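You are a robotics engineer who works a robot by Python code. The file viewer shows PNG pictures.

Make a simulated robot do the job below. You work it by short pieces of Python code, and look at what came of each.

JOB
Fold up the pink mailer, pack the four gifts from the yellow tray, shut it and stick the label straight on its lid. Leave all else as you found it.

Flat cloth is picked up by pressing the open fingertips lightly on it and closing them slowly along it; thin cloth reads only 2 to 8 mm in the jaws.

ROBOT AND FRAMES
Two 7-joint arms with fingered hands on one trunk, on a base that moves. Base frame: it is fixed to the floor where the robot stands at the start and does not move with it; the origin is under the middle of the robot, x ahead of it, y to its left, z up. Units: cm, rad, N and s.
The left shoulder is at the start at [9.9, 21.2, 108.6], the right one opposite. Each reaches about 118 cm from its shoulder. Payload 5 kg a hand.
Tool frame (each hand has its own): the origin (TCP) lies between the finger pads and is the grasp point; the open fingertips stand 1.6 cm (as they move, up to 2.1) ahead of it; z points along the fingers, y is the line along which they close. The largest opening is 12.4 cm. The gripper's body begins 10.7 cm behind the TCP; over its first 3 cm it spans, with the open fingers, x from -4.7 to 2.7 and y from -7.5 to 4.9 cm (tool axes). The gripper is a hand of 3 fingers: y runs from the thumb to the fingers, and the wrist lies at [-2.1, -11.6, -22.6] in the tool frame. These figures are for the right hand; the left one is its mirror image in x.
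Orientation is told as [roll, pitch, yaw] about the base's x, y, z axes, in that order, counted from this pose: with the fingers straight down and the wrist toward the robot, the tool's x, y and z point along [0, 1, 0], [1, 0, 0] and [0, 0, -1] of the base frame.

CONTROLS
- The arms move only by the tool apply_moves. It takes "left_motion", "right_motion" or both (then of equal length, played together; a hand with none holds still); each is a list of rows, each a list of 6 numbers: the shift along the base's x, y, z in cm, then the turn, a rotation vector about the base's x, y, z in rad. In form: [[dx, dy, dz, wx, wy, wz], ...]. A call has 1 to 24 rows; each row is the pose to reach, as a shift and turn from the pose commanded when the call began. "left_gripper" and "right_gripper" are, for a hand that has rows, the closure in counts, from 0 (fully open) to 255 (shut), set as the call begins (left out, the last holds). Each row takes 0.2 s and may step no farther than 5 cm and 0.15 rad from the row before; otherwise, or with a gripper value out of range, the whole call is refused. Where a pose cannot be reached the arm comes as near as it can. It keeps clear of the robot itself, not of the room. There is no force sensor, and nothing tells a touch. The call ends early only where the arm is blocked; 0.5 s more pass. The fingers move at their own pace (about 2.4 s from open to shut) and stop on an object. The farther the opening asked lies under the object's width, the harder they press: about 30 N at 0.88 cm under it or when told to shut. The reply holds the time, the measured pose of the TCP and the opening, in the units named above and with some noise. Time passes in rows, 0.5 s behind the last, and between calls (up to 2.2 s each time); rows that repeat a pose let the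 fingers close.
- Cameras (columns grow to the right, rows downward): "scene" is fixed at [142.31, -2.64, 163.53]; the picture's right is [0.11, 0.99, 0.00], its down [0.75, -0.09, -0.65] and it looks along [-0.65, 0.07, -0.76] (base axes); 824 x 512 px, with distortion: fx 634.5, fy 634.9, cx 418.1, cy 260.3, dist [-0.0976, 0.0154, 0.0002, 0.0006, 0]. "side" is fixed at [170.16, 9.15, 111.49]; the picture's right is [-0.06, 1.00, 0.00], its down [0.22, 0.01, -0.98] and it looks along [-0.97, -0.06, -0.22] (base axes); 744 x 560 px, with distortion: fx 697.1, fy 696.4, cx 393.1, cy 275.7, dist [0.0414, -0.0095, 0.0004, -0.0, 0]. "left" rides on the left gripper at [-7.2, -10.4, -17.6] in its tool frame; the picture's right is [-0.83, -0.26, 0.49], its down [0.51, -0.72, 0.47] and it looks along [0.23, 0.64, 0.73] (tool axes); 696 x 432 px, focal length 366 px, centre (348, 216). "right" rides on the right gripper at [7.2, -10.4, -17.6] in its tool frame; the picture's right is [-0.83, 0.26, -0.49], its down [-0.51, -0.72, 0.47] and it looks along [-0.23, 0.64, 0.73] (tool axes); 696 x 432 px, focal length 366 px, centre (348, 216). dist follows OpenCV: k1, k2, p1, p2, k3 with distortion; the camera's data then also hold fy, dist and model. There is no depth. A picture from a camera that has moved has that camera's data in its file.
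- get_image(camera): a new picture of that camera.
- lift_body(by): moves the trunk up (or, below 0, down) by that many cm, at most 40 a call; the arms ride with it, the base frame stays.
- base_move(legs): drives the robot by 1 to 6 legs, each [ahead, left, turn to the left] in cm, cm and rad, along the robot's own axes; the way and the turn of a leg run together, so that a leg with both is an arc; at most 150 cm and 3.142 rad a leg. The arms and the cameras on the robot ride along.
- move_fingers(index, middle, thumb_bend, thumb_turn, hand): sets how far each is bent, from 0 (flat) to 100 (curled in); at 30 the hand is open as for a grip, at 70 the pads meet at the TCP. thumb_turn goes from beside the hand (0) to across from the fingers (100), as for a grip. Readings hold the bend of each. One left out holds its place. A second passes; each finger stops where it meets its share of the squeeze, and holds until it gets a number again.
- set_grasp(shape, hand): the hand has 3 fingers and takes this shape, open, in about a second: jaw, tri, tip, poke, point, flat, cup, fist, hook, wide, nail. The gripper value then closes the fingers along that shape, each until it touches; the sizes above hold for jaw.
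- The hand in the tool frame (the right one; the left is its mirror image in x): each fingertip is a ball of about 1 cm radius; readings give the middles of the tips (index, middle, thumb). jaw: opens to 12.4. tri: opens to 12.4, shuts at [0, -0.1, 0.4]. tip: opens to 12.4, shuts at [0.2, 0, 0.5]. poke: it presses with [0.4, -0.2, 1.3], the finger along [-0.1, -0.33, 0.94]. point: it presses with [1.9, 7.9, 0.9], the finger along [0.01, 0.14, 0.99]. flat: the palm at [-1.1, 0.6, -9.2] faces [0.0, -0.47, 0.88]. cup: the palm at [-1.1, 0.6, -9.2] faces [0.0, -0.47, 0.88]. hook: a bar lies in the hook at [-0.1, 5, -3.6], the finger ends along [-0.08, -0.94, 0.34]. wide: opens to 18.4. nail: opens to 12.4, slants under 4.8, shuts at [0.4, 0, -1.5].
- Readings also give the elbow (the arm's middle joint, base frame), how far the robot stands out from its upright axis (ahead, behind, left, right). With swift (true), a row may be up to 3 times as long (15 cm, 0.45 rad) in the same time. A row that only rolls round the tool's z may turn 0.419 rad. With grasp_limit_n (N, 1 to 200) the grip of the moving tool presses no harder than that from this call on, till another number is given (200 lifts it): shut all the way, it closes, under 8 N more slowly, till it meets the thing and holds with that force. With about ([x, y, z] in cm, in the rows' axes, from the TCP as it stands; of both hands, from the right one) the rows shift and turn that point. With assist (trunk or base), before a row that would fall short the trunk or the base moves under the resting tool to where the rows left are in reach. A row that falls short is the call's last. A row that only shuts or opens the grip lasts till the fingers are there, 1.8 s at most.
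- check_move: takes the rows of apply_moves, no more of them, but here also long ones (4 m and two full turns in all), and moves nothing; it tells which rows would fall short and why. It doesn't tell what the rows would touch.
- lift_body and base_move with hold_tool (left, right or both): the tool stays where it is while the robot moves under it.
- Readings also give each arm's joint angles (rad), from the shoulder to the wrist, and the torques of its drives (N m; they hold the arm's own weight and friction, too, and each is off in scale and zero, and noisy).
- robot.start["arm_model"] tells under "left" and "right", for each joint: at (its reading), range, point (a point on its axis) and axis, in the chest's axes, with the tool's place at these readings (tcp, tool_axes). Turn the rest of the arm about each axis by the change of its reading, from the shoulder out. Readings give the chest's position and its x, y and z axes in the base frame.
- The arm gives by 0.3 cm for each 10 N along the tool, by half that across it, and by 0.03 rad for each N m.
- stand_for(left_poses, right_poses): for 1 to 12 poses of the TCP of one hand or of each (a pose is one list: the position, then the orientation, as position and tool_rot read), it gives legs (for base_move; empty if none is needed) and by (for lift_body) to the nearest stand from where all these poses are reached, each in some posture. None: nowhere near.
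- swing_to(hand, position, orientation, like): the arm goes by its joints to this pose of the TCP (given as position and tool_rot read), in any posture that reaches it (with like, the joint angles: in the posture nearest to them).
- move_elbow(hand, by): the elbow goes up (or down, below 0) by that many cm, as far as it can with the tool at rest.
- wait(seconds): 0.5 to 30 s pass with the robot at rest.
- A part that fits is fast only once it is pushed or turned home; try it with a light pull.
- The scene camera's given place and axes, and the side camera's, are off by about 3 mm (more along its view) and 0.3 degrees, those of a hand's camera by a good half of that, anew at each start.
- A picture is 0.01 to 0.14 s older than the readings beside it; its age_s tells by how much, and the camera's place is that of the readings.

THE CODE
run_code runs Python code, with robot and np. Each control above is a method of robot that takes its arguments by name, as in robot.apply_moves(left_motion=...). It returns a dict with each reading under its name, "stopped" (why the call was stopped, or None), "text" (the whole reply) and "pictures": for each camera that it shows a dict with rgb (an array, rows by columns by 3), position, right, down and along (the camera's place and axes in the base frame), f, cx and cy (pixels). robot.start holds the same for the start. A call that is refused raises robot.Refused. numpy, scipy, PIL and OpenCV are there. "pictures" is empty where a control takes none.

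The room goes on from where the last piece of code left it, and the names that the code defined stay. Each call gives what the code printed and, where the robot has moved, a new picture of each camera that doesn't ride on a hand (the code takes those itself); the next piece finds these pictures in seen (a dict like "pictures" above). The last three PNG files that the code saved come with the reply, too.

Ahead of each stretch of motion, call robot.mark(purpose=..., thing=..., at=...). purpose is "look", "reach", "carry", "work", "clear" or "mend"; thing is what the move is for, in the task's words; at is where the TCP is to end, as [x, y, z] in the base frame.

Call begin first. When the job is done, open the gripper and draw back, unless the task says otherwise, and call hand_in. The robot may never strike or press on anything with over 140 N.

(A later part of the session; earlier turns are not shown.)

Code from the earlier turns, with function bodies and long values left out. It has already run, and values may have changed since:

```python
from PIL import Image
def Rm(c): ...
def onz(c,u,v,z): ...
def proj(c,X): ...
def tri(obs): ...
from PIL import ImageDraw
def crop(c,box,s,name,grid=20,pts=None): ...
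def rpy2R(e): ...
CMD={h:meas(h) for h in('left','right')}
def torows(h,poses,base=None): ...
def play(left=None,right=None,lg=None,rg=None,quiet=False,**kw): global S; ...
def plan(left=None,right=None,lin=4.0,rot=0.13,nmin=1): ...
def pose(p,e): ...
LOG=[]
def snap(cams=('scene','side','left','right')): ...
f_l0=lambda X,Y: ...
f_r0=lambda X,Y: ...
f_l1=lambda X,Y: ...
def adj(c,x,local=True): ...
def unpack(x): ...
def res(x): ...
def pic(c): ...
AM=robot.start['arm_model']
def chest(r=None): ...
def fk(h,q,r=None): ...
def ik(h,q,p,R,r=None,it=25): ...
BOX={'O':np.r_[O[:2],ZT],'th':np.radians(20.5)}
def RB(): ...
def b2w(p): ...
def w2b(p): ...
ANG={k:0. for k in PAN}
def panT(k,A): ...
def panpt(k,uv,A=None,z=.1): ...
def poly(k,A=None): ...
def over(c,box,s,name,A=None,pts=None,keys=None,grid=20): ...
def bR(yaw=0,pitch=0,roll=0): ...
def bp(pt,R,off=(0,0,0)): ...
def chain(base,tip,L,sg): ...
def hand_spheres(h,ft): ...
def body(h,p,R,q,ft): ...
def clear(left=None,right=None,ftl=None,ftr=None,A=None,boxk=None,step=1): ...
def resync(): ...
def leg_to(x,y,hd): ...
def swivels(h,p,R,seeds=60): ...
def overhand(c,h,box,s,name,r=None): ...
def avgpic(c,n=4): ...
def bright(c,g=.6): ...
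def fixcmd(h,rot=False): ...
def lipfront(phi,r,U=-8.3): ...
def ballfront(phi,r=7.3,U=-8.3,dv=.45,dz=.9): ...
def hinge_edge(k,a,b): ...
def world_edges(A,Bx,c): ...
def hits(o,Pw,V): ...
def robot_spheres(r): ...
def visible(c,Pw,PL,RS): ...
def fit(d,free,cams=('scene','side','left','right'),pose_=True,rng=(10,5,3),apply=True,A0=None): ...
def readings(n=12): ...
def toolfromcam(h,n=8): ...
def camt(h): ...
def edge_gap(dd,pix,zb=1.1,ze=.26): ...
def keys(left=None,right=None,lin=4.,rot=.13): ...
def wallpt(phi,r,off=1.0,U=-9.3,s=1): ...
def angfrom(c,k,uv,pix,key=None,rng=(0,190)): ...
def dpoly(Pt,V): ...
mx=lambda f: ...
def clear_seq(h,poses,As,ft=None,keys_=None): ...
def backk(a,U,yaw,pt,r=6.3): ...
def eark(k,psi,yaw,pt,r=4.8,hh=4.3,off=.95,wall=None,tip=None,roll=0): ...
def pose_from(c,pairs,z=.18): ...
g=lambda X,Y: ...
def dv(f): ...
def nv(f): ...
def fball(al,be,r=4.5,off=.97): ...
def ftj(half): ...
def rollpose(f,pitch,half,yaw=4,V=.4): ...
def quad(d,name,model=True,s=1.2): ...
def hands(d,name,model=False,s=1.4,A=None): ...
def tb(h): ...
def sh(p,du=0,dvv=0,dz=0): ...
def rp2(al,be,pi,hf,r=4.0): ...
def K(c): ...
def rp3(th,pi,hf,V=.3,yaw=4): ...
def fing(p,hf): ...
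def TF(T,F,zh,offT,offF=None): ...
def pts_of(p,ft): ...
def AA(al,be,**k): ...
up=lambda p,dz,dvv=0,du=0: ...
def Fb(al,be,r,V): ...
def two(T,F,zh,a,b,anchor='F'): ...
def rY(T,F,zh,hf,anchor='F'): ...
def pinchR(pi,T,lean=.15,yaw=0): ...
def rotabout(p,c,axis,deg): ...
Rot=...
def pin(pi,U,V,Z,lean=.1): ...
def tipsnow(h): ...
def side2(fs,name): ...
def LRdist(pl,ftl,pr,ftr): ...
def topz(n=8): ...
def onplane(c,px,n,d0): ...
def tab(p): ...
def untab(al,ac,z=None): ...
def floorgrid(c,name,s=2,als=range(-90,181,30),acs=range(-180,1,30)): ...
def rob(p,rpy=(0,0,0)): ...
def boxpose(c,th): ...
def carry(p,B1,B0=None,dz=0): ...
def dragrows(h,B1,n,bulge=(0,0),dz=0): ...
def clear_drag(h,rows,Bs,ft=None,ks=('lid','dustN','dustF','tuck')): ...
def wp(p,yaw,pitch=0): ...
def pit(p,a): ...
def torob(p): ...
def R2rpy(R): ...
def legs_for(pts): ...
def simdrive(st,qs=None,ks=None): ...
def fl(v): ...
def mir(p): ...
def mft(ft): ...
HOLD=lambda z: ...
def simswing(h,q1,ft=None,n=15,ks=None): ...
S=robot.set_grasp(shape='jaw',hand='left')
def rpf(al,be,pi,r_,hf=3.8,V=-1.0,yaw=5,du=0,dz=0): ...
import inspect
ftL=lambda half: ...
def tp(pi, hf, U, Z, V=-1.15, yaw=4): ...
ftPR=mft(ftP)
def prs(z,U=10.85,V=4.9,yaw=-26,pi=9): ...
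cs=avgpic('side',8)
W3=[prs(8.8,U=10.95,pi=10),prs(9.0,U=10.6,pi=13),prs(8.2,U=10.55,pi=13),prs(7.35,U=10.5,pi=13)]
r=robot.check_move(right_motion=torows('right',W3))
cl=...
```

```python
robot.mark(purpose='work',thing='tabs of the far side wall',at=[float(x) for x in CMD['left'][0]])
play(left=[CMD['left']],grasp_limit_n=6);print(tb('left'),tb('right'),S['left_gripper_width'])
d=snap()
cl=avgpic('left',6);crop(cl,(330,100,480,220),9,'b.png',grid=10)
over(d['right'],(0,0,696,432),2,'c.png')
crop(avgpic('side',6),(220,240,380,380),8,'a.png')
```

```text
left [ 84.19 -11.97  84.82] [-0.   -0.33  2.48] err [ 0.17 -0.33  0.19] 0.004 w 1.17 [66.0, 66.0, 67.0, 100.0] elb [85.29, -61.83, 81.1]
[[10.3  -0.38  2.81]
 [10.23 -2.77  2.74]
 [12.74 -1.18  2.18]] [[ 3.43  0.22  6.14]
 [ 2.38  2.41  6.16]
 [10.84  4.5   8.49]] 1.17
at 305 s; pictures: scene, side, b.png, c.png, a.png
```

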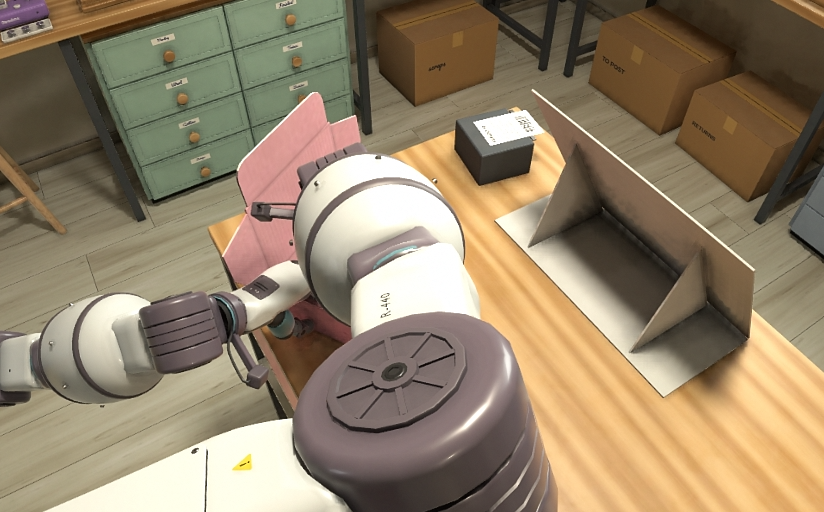

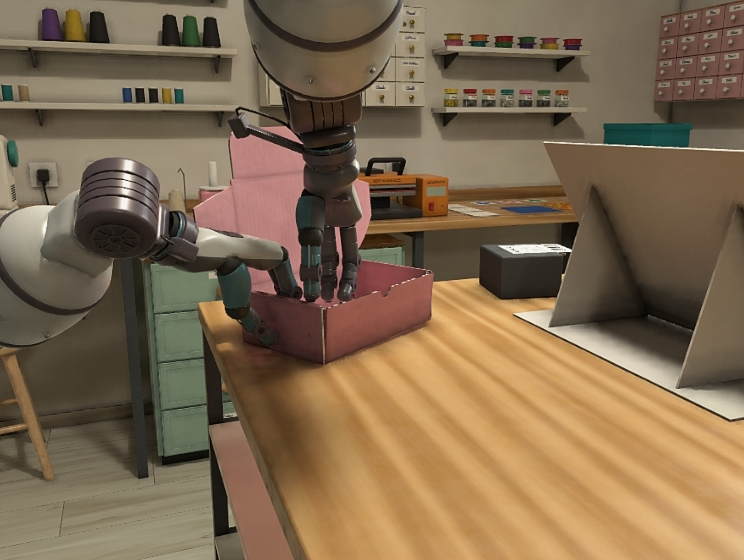

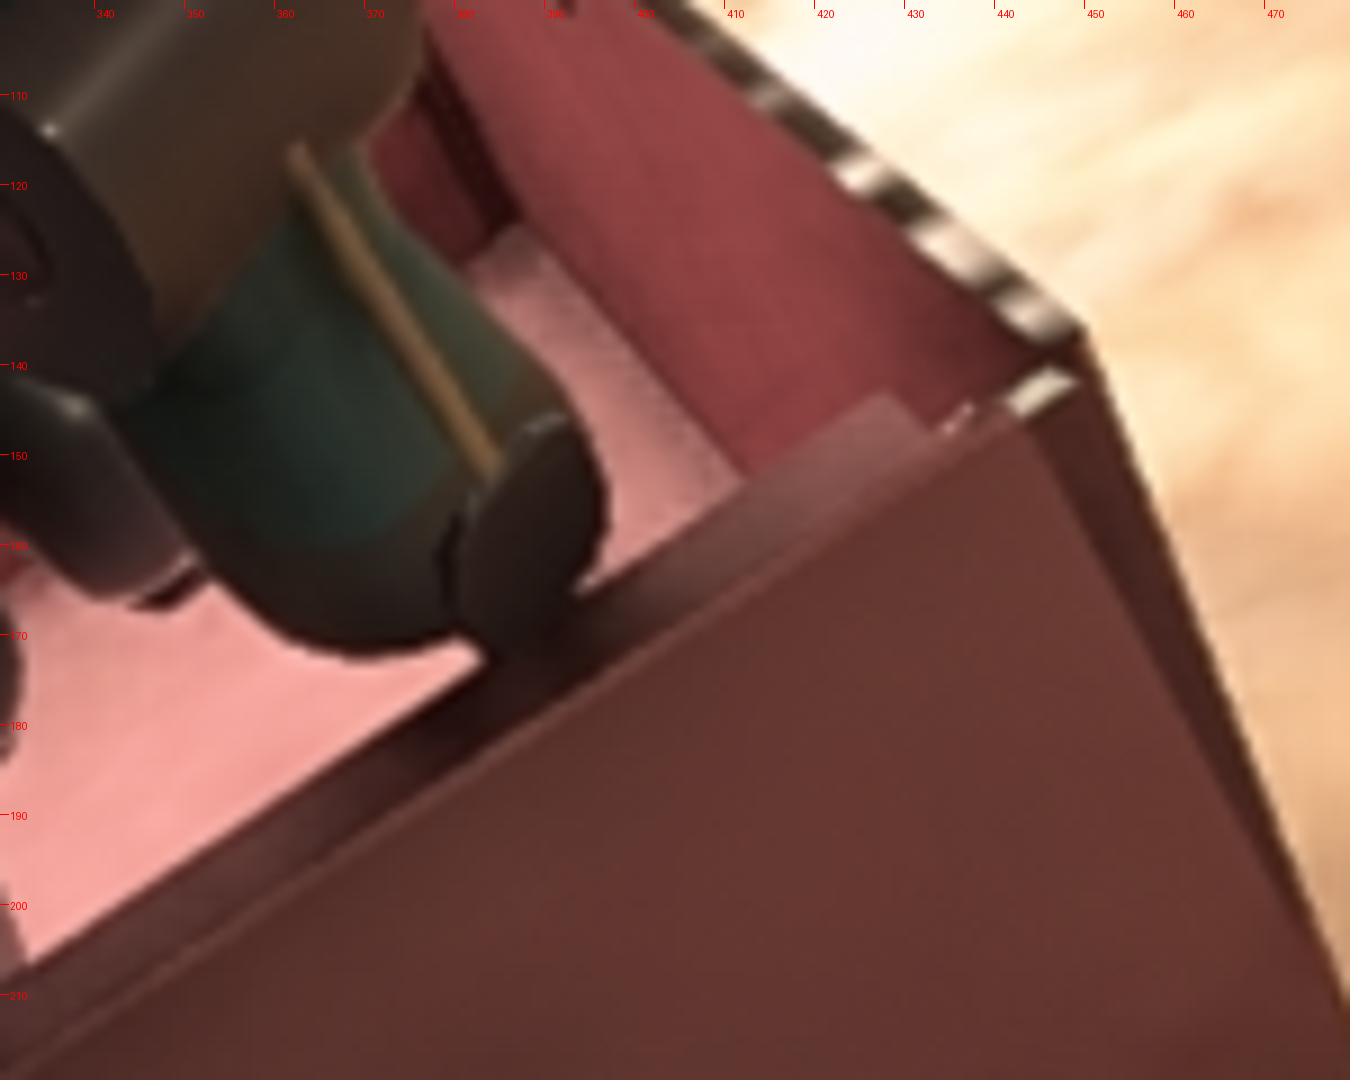

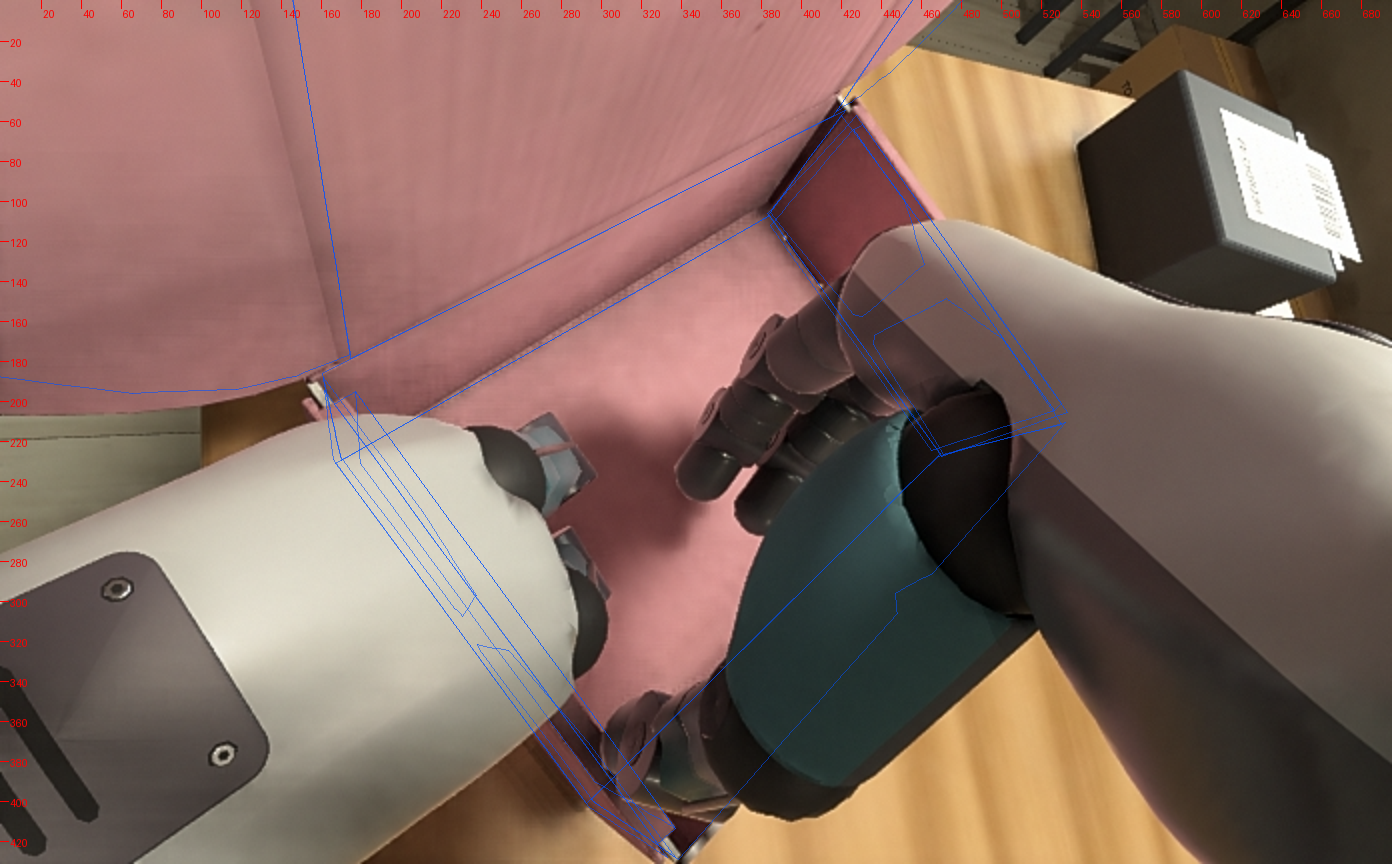

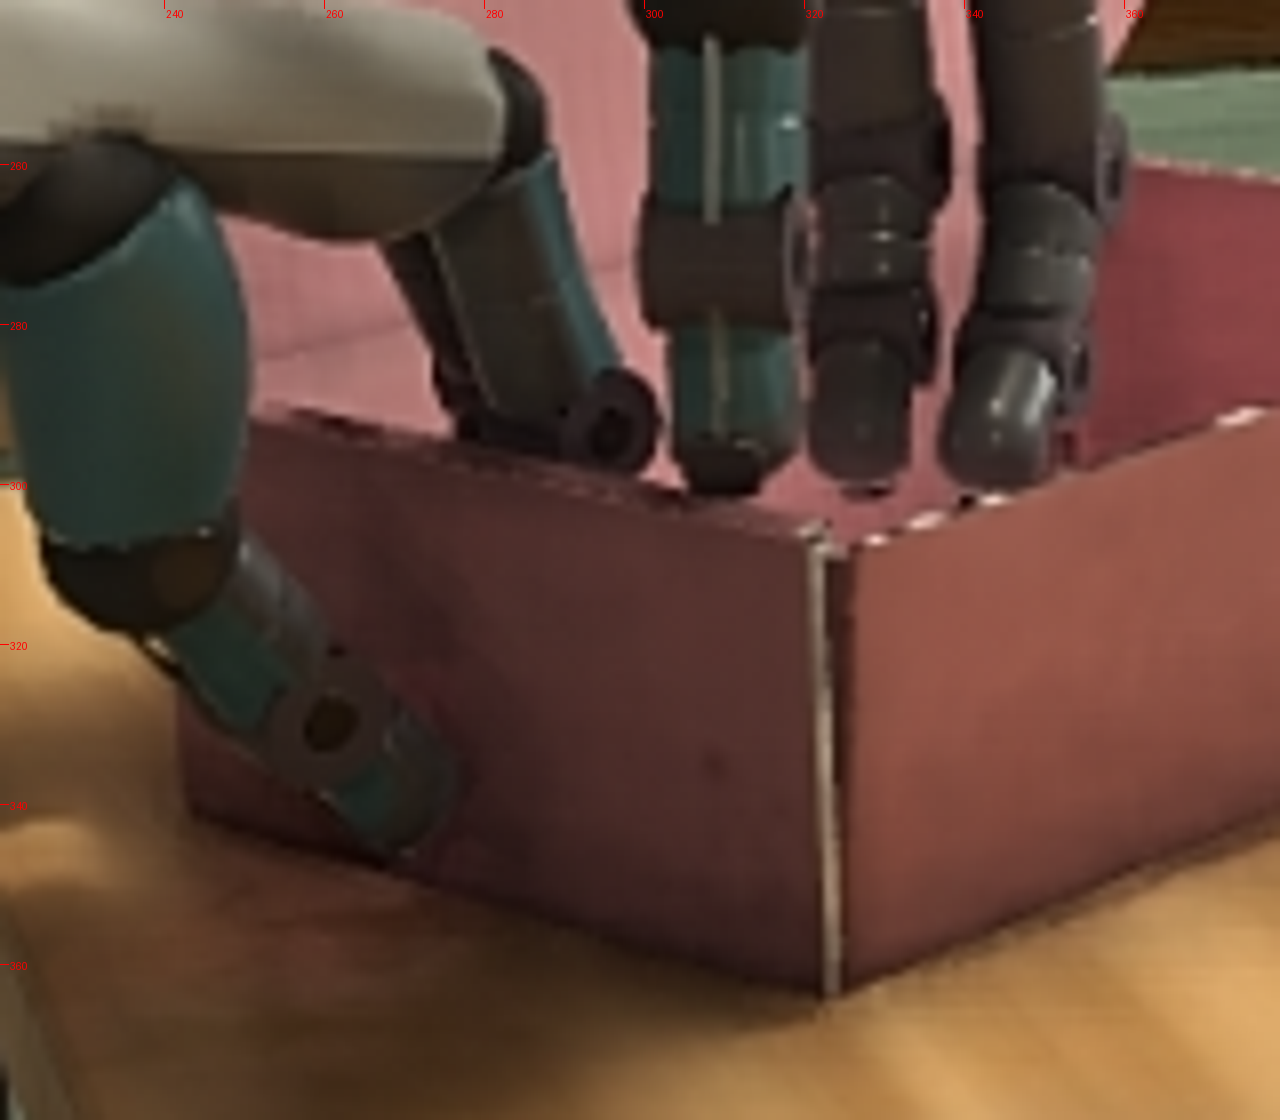

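```python
robot.mark(purpose='clear',thing='far side wall of the pink mailer',at=[float(x) for x in CMD['left'][0]])
play(left=[CMD['left']],lg=212,grasp_limit_n=200);print(tb('left'),S['left_gripper_width'])
W4=[prs(9.5,U=10.4,pi=12),prs(12,U=8.5,V=5.5,pi=9,yaw=-36),prs(14,U=5.5,V=6.5,pi=6,yaw=-48),prs(15,U=2.5,V=7.5,pi=4,yaw=-60)]
pl=plan(right=W4,lin=3.5,rot=.13)
clear(right=pl['right'],ftr=ftPR,boxk=['lid','tuck','dustF','back','front'])
r=robot.check_move(right_motion=torows('right',pl['right']));print(r['text'][:60])
```

```text
left [ 84.14 -11.93  84.79] [-0.   -0.33  2.48] err [ 0.12 -0.29  0.16] 0.003 w 2.16 [64.0, 63.0, 63.0, 100.0] elb [85.29, -61.83, 81.1]
[[ 9.76 -0.4   2.87]
 [ 9.62 -2.74  2.83]
 [13.62 -1.36  1.77]] 2.16
right q [ 2.21  0.6  -1.84  1.46  2.02 -0.89 -0.56] elbow [129.43   0.9  127.54]
{'r:table': (7.1, 'index', 0), 'r:lid': (6.0, 'index', 2), 'r:tuck': (6.9, 'index', 5), 'r:back': (7.0, 'index', 0), 'r:front': (2.9, 'thumb', 0), 'L-R': (2.2, 'index', 'thumb', 0)}
every row is in reach
right fingertips at the last pose, as
at 307 s; pictures: scene, side
```

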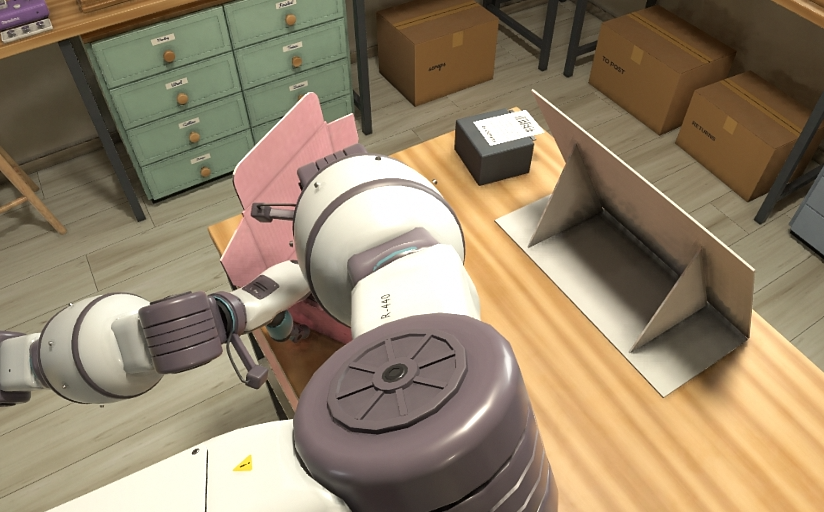

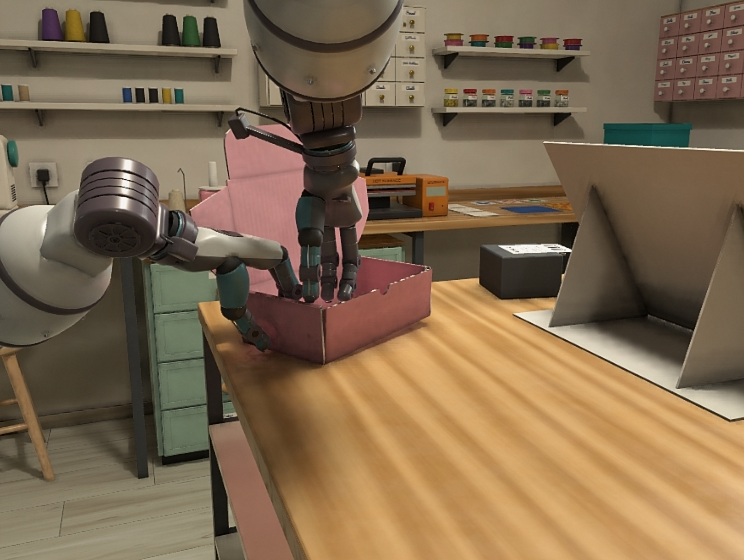

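```python
W4=[prs(9.5,U=10.4,pi=12),prs(12,U=8.5,V=5.5,pi=9,yaw=-36),prs(14.5,U=5.5,V=7.5,pi=6,yaw=-52),prs(16,U=2.5,V=11,pi=4,yaw=-70)]
pl=plan(right=W4,lin=3.8,rot=.14)
clear(right=pl['right'],ftr=ftPR,boxk=['lid','tuck','dustF','back','front'])
r=robot.check_move(right_motion=torows('right',pl['right']));print(r['text'][:60])
if r['text'].startswith('every row'):
    robot.mark(purpose='clear',thing='far side wall of the pink mailer',at=[float(x) for x in W4[-1][0]])
    play(**pl)
    d=snap();ANG.update(outF=90,brF=91,inF=89,front=86)
    fit(d,['outF','front','back','lid'],rng=(10,5,3),cams=('scene','side','right'))
    print(tb('left'))
    Image.fromarray(d['right']['rgb']).resize((1392,864)).save('c.png')
    Image.fromarray(d['left']['rgb']).resize((1392,864)).save('b.png')
```

```text
right q [ 2.18  0.63 -1.79  1.4   2.11 -1.02 -0.83] elbow [130.53   1.21 126.58]
{'r:table': (7.2, 'index', 0), 'r:lid': (6.1, 'index', 1), 'r:tuck': (7.1, 'index', 1), 'r:back': (7.0, 'index', 0), 'r:front': (2.9, 'thumb', 0), 'L-R': (2.3, 'index', 'thumb', 0)}
every row is in reach
right fingertips at the last pose, as 
right [80.24  0.95 98.07] [ 0.    0.07 -2.54] err [ 0.17 -0.04 -0.1 ] 0.004 w 6.5 [49.0, 49.0, 50.0, 100.0] elb [131.12, 1.47, 126.37]
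fit n 840 med 0.51 shift [ 0.06 -0.32] dth 1.68 {'outF': (np.float64(88.5), np.float64(0.2)), 'front': (np.float64(84.6), np.float64(0.2)), 'back': (np.float64(86.1), np.float64(0.2)), 'lid': (np.float64(-1.5), np.float64(0.3))}
[[ 9.67 -0.34  2.67]
 [ 9.45 -2.67  2.63]
 [13.63 -1.38  1.53]]
at 309 s; pictures: scene, side, c.png, b.png
```

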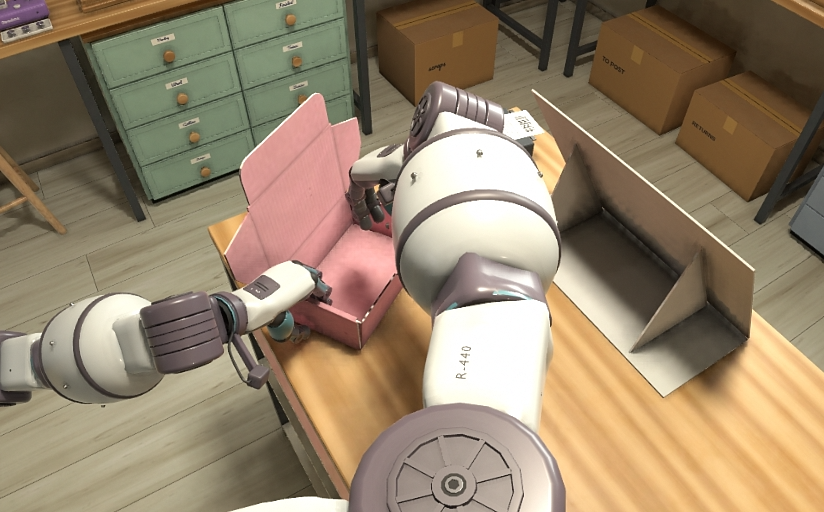

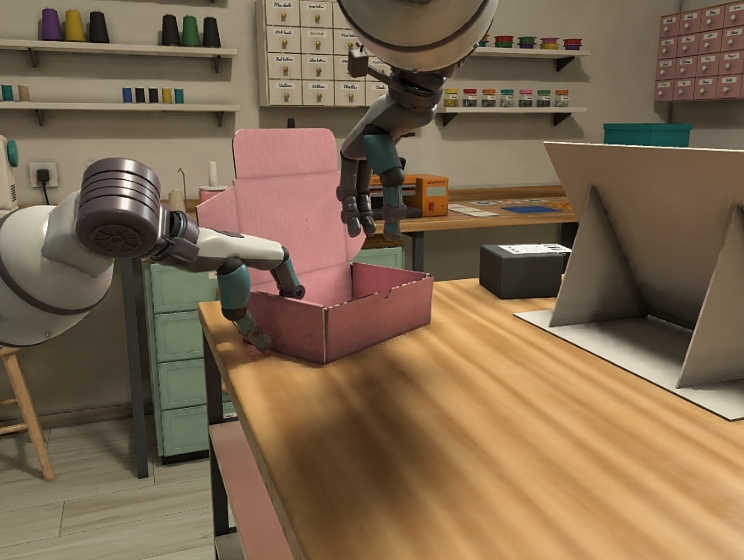

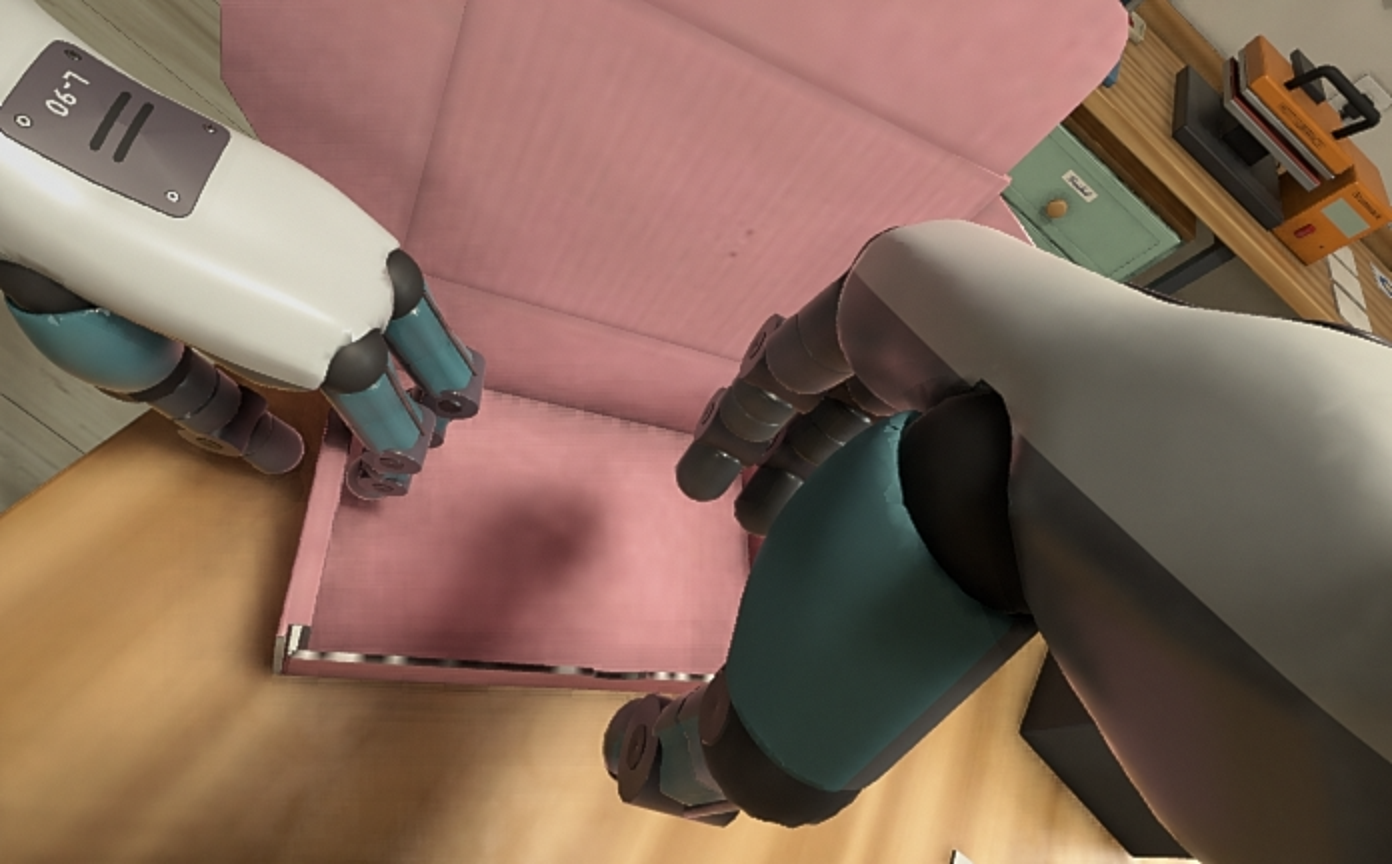

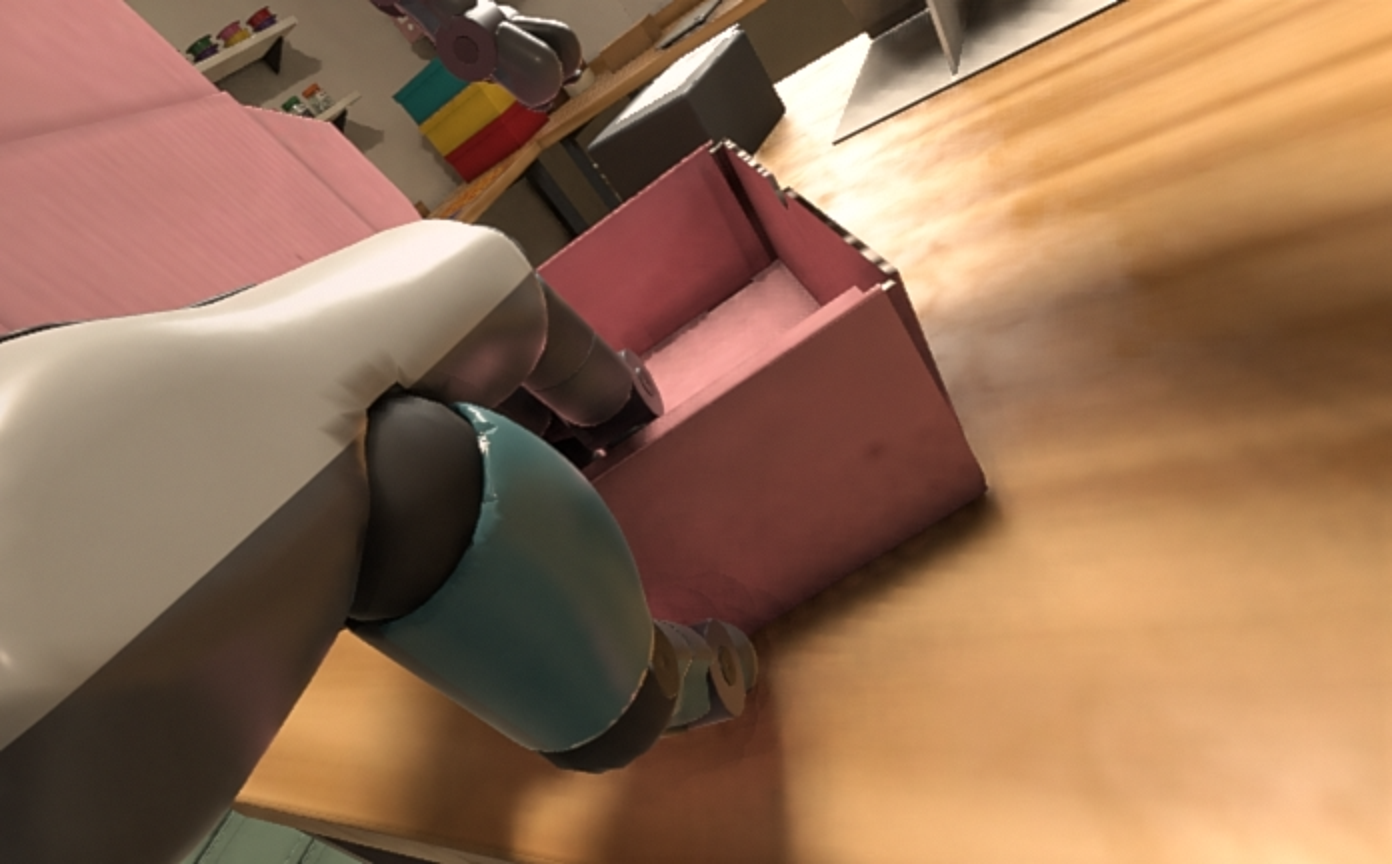

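```python
cr=avgpic('right',6);print(w2b(cr['position']))
over(cr,(120,190,240,350),7,'c.png',keys=['inF','brF','outF','base'])
c=LOG[2]['left'];Image.fromarray(c['rgb']).resize((1392,864),Image.LANCZOS).save('b.png')
print(len(LOG))
Tc=untab(110,49,83)
for i,dd in enumerate(LOG):
    for cn in ('left','right'):
        if cn in dd:
            c=dd[cn];Y=Rm(c)@(np.array(Tc)-c['position'])
            if Y[2]>0:
                uv=proj(c,np.array([Tc]))[0]
                if 0<uv[0]<696 and 0<uv[1]<432: print(i,cn,uv.round(),np.round(c['position']),round(float(np.linalg.norm(Y))))
```

```text
[11.3  13.08 34.33]
87
0 left [258. 155.] [ 68.  29. 130.] 91
1 left [252. 180.] [ 48.  49. 130.] 104
2 left [326. 129.] [ 38.  39. 144.] 120
16 left [212. 366.] [ 5.  1. 78.] 148
17 left [ 65. 387.] [19.  9. 84.] 131
18 left [ 44. 408.] [22.  3. 86.] 131
19 left [ 62. 389.] [19.  8. 85.] 132
20 left [ 79. 371.] [17. 12. 83.] 132
22 left [ 15. 372.] [22.  9. 91.] 129
24 left [  7. 329.] [24.  4. 96.] 129
25 right [325. 257.] [ 27. -57.  86.] 162
26 right [487. 242.] [ 47. -45.  92.] 140
27 right [373. 285.] [ 42. -47.  79.] 145
28 right [565. 252.] [ 51. -40.  97.] 135
29 right [626. 227.] [ 50. -35.  99.] 132
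31 right [552. 228.] [ 52. -43.  95.] 136
32 right [243.   4.] [ 26. -18.  95.] 139
33 right [360. 145.] [ 21. -32.  89.] 151
34 right [286.  94.] [ 18. -19.  91.] 145
37 right [178.  29.] [15.  8. 89.] 136
38 right [254.  42.] [24. -2. 93.] 132
39 right [319. 153.] [ 26. -30.  88.] 145
40 right [319. 153.] [ 26. -30.  88.] 145
41 right [ 65. 264.] [11. -4. 67.] 145
42 right [ 34. 289.] [18. -3. 84.] 137
43 right [165.  83.] [27. -2. 96.] 130
44 right [190.  49.] [27. -2. 99.] 130
45 right [ 92. 203.] [24. -3. 91.] 132
46 right [111. 296.] [ 22. -22.  77.] 144
47 right [112. 295.] [ 22. -22.  77.] 144
48 right [112. 295.] [ 22. -22.  77.] 144
49 right [156. 291.] [ 30. -22.  81.] 137
50 right [157. 290.] [ 30. -22.  81.] 137
51 right [268. 179.] [ 27. -20.  86.] 138
52 right [286. 185.] [ 27. -20.  87.] 139
67 left [159. 158.] [ 12.   2. 118.] 145
68 left [159. 158.] [ 12.   2. 118.] 145
69 left [214. 123.] [  5.  18. 113.] 144
at 309 s; pictures: c.png, b.png
```

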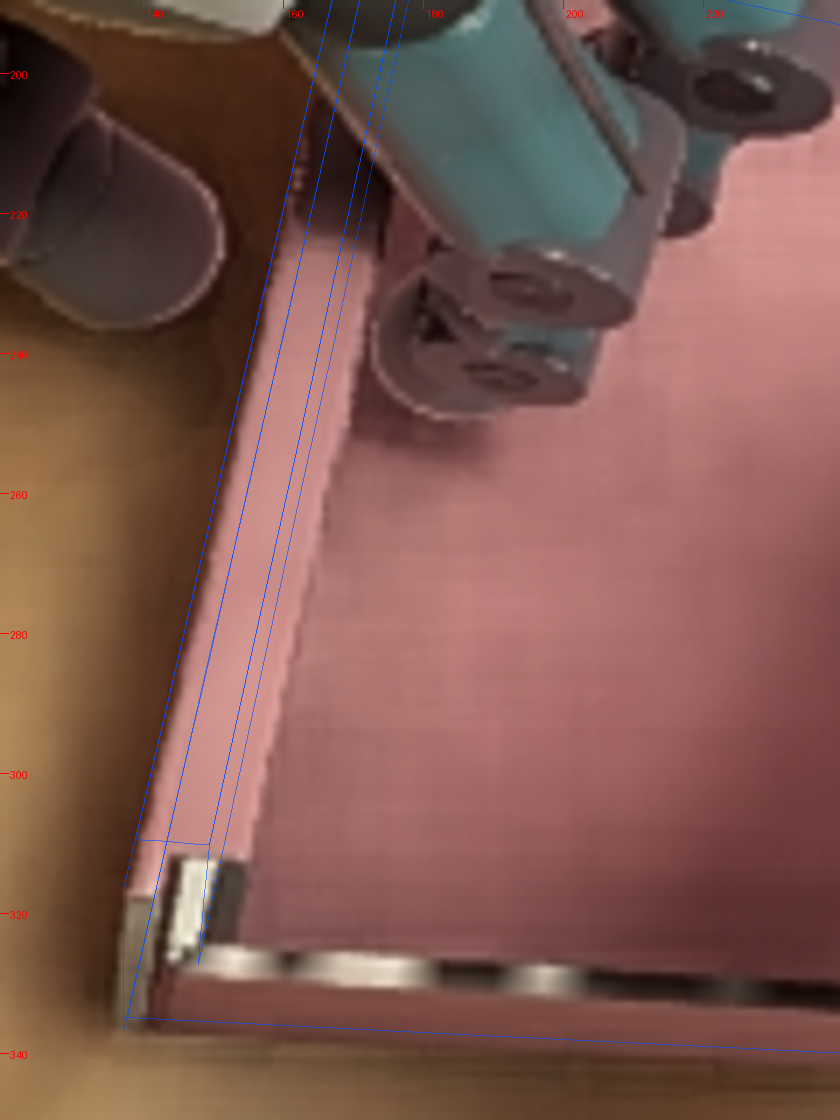

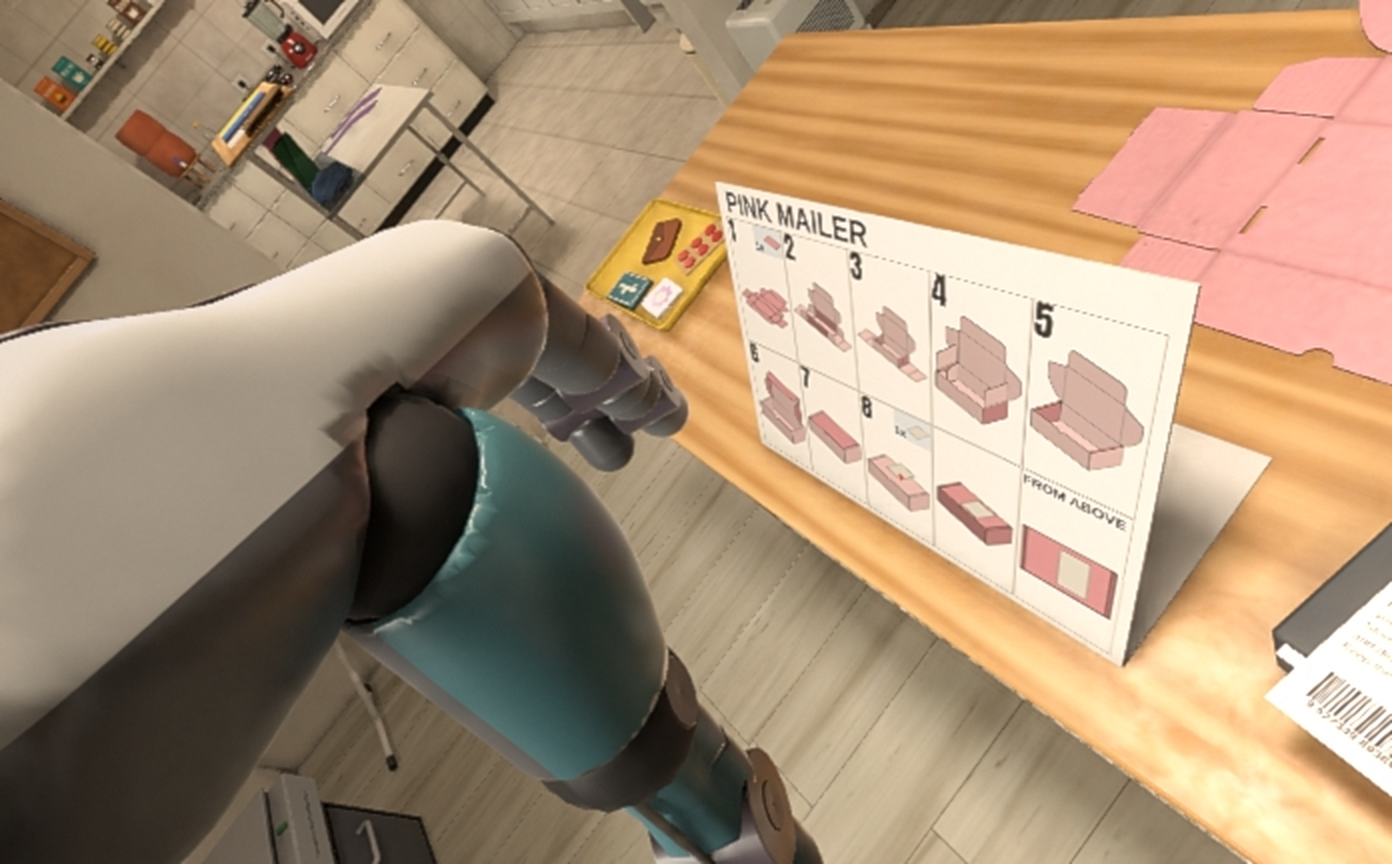

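```python
def tabortho(c,z,a0,a1,c0,c1,s=30,name='a.png',grid=5):
    A_,C_=np.meshgrid(np.arange(a0,a1,1/s),np.arange(c1,c0,-1/s))
    o=np.array(untab(0,0,z));ea=np.array(untab(1,0,z))-o;ec=np.array(untab(0,1,z))-o
    Pw=o+A_.reshape(-1,1)*ea+C_.reshape(-1,1)*ec;uv=proj(c,Pw).astype(np.float32)
    import cv2
    im=cv2.remap(np.asarray(c['rgb']).astype(np.uint8),uv[:,0].reshape(A_.shape),uv[:,1].reshape(A_.shape),cv2.INTER_CUBIC)
    I=Image.fromarray(im);D=ImageDraw.Draw(I,'RGBA')
    if grid:
        for a in np.arange(np.ceil(a0/grid)*grid,a1,grid): D.line([((a-a0)*s,0),((a-a0)*s,I.size[1])],fill=(0,0,255,50));D.text(((a-a0)*s+2,2),'%g'%a,fill=(255,0,0))
        for a in np.arange(np.ceil(c0/grid)*grid,c1,grid): D.line([(0,(c1-a)*s),(I.size[0],(c1-a)*s)],fill=(0,0,255,50));D.text((2,(c1-a)*s+2),'%g'%a,fill=(255,0,0))
    if name: I.save(name)
    return I
for i,n in zip((0,1,2),'abc'): tabortho(LOG[i]['left'],83.2,88,128,35,75,25,n+'.png')
```

```text
(c, x0, x1, y0, y1, z, s, name=None, step=10, T=None)
at 309 s; pictures: a.png, b.png, c.png
```

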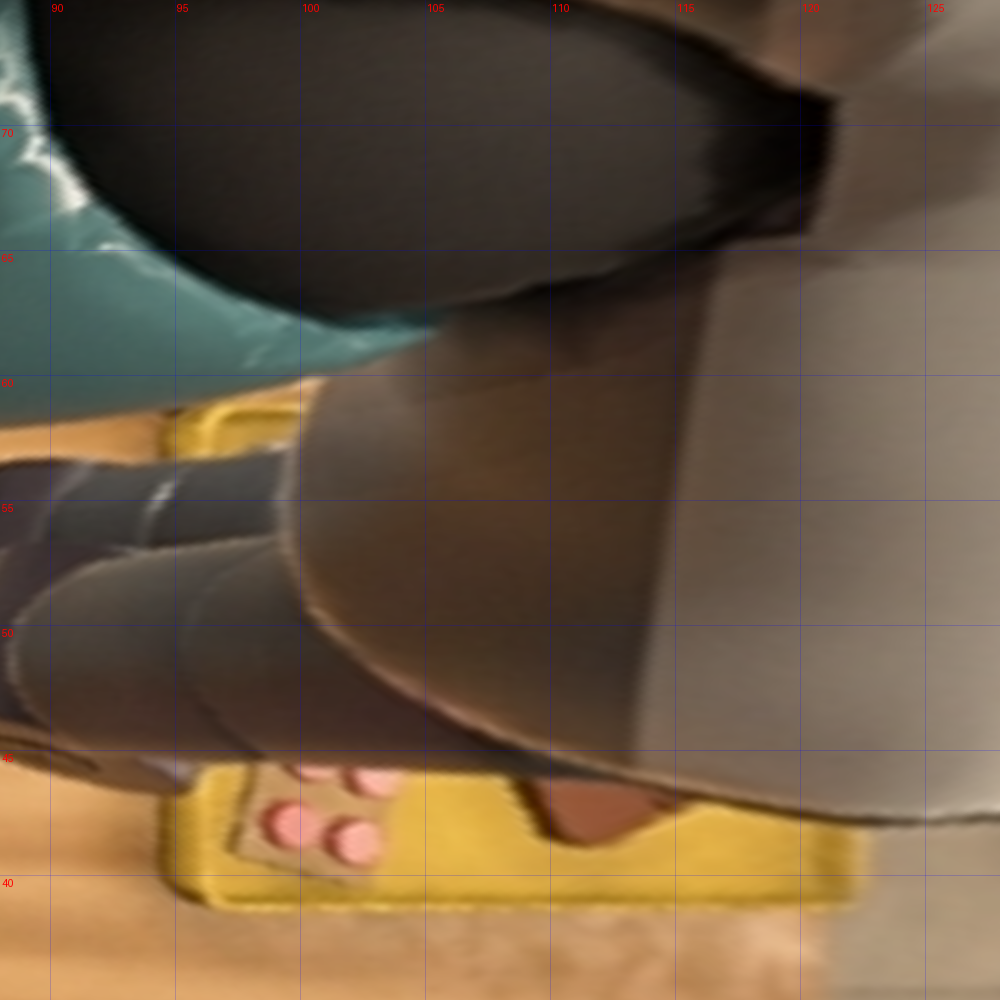

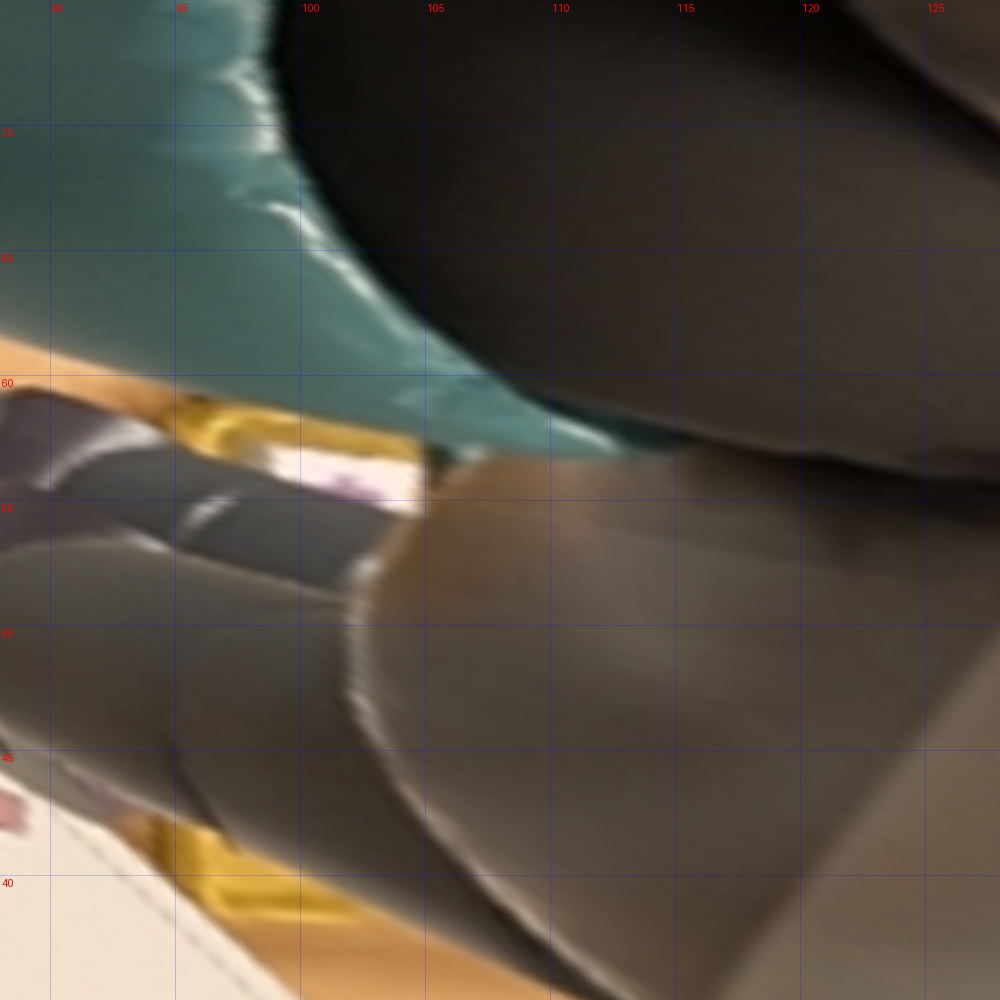

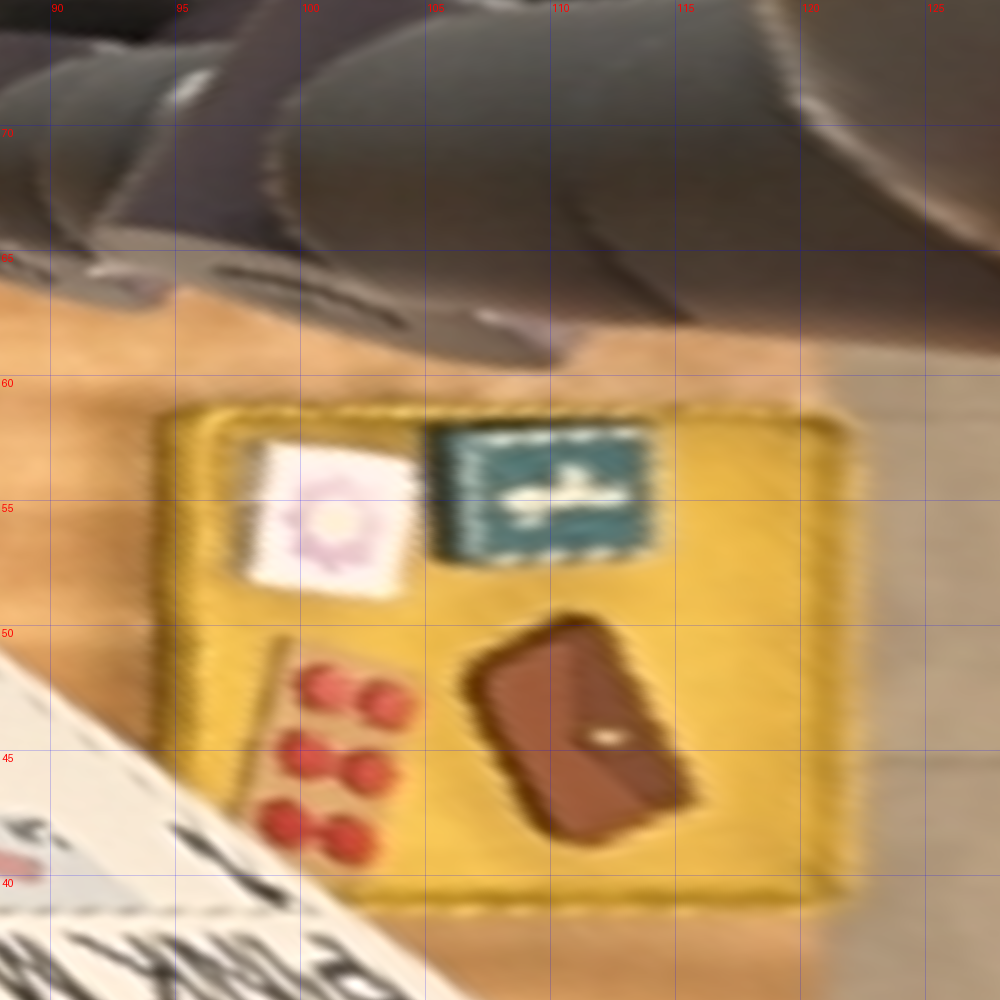

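```python
TA=np.radians(24.7)
def vs(al,ac,hrel=90,lift=0,base=None):
    b=base or S;x0,y0,h0=b['robot x, y, heading'];x,y=untab(al,ac);h=TA+np.radians(hrel);Rz=Rot.from_euler('z',h-h0).as_matrix()
    cp=Rz@(np.array(b['chest position'])-[x0,y0,0])+[x,y,lift];ax=np.array(b['chest axes'])@Rz.T
    return {'chest position':cp,'chest axes':ax,'robot x, y, heading':[x,y,h]}
def tpose(al,ac,z,yaw,pitch=0,roll=0):   # yaw: direction thumb->fingers, in table degrees
    return (np.array(untab(al,ac,z)),rpy2R(np.radians([roll,pitch,yaw+24.7])))
for h in('left','right'):
    print(h,np.round(AM[h]['range'],2).tolist());J=fk(h,np.array(S[h+'_joint angles']))[2];print([torob(j).round(1).tolist() for j in J]); print(np.linalg.norm(J[3]-J[1]),np.linalg.norm(J[5]-J[3]))
print(S['stands out'],robot.start['stands out'])
picks=[tpose(101.2,44.6,83.2,-14),tpose(111,45.7,83.2,25),tpose(101.2,54.2,83.2,80),tpose(109.3,55.2,83.2,0)]
bt=tab(BOX['O']);ub=np.degrees(BOX['th'])-24.7;print(bt,ub)
for yw in (ub+180,ub+270): 
    places=[(b2w((u,0,2)),tpose(0,0,0,yw)[1]) for u in (-4,4)]
    r=robot.stand_for(right_poses=[[*map(float,p_),*map(float,R2rpy(R_))] for p_,R_ in picks+places]);print(yw,r['text'] if isinstance(r,dict) else r)
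```

```text
left [[-1.15, 2.97], [-0.4, 2.57], [-2.57, 2.57], [0.03, 2.51], [-2.86, 2.86], [-2.01, 2.01], [-3.0, 3.0]]
[[7.7, 13.1, 122.5], [7.7, 21.5, 122.5], [14.0, 24.8, 110.0], [31.1, 29.7, 81.4], [39.2, 18.7, 86.4], [51.1, -3.8, 102.3], [55.6, -3.1, 99.2]]
47.97501185478894 44.30496935434711
right [[-1.15, 2.97], [-0.4, 2.57], [-2.57, 2.57], [0.03, 2.51], [-2.86, 2.86], [-2.01, 2.01], [-3.0, 3.0]]
[[7.6, -12.4, 122.5], [7.6, -20.8, 122.5], [19.1, -29.4, 123.8], [48.0, -46.4, 126.4], [60.7, -39.4, 125.0], [82.4, -18.9, 121.4], [82.8, -15.9, 116.8]]
47.9769529981239 44.307114667410204
[88.7, 26.4, 38.0, 55.6] [87.9, 29.7, 65.3, 70.7]
[24.03 17.68] -58.65500310448934
121.34499689551066 legs: [[22.5, -22.5, 0.0]]
by: 0.0
211.34499689551066 legs: [[22.5, -22.5, 0.0]]
by: 0.0
at 309 s; pictures: scene, side
```

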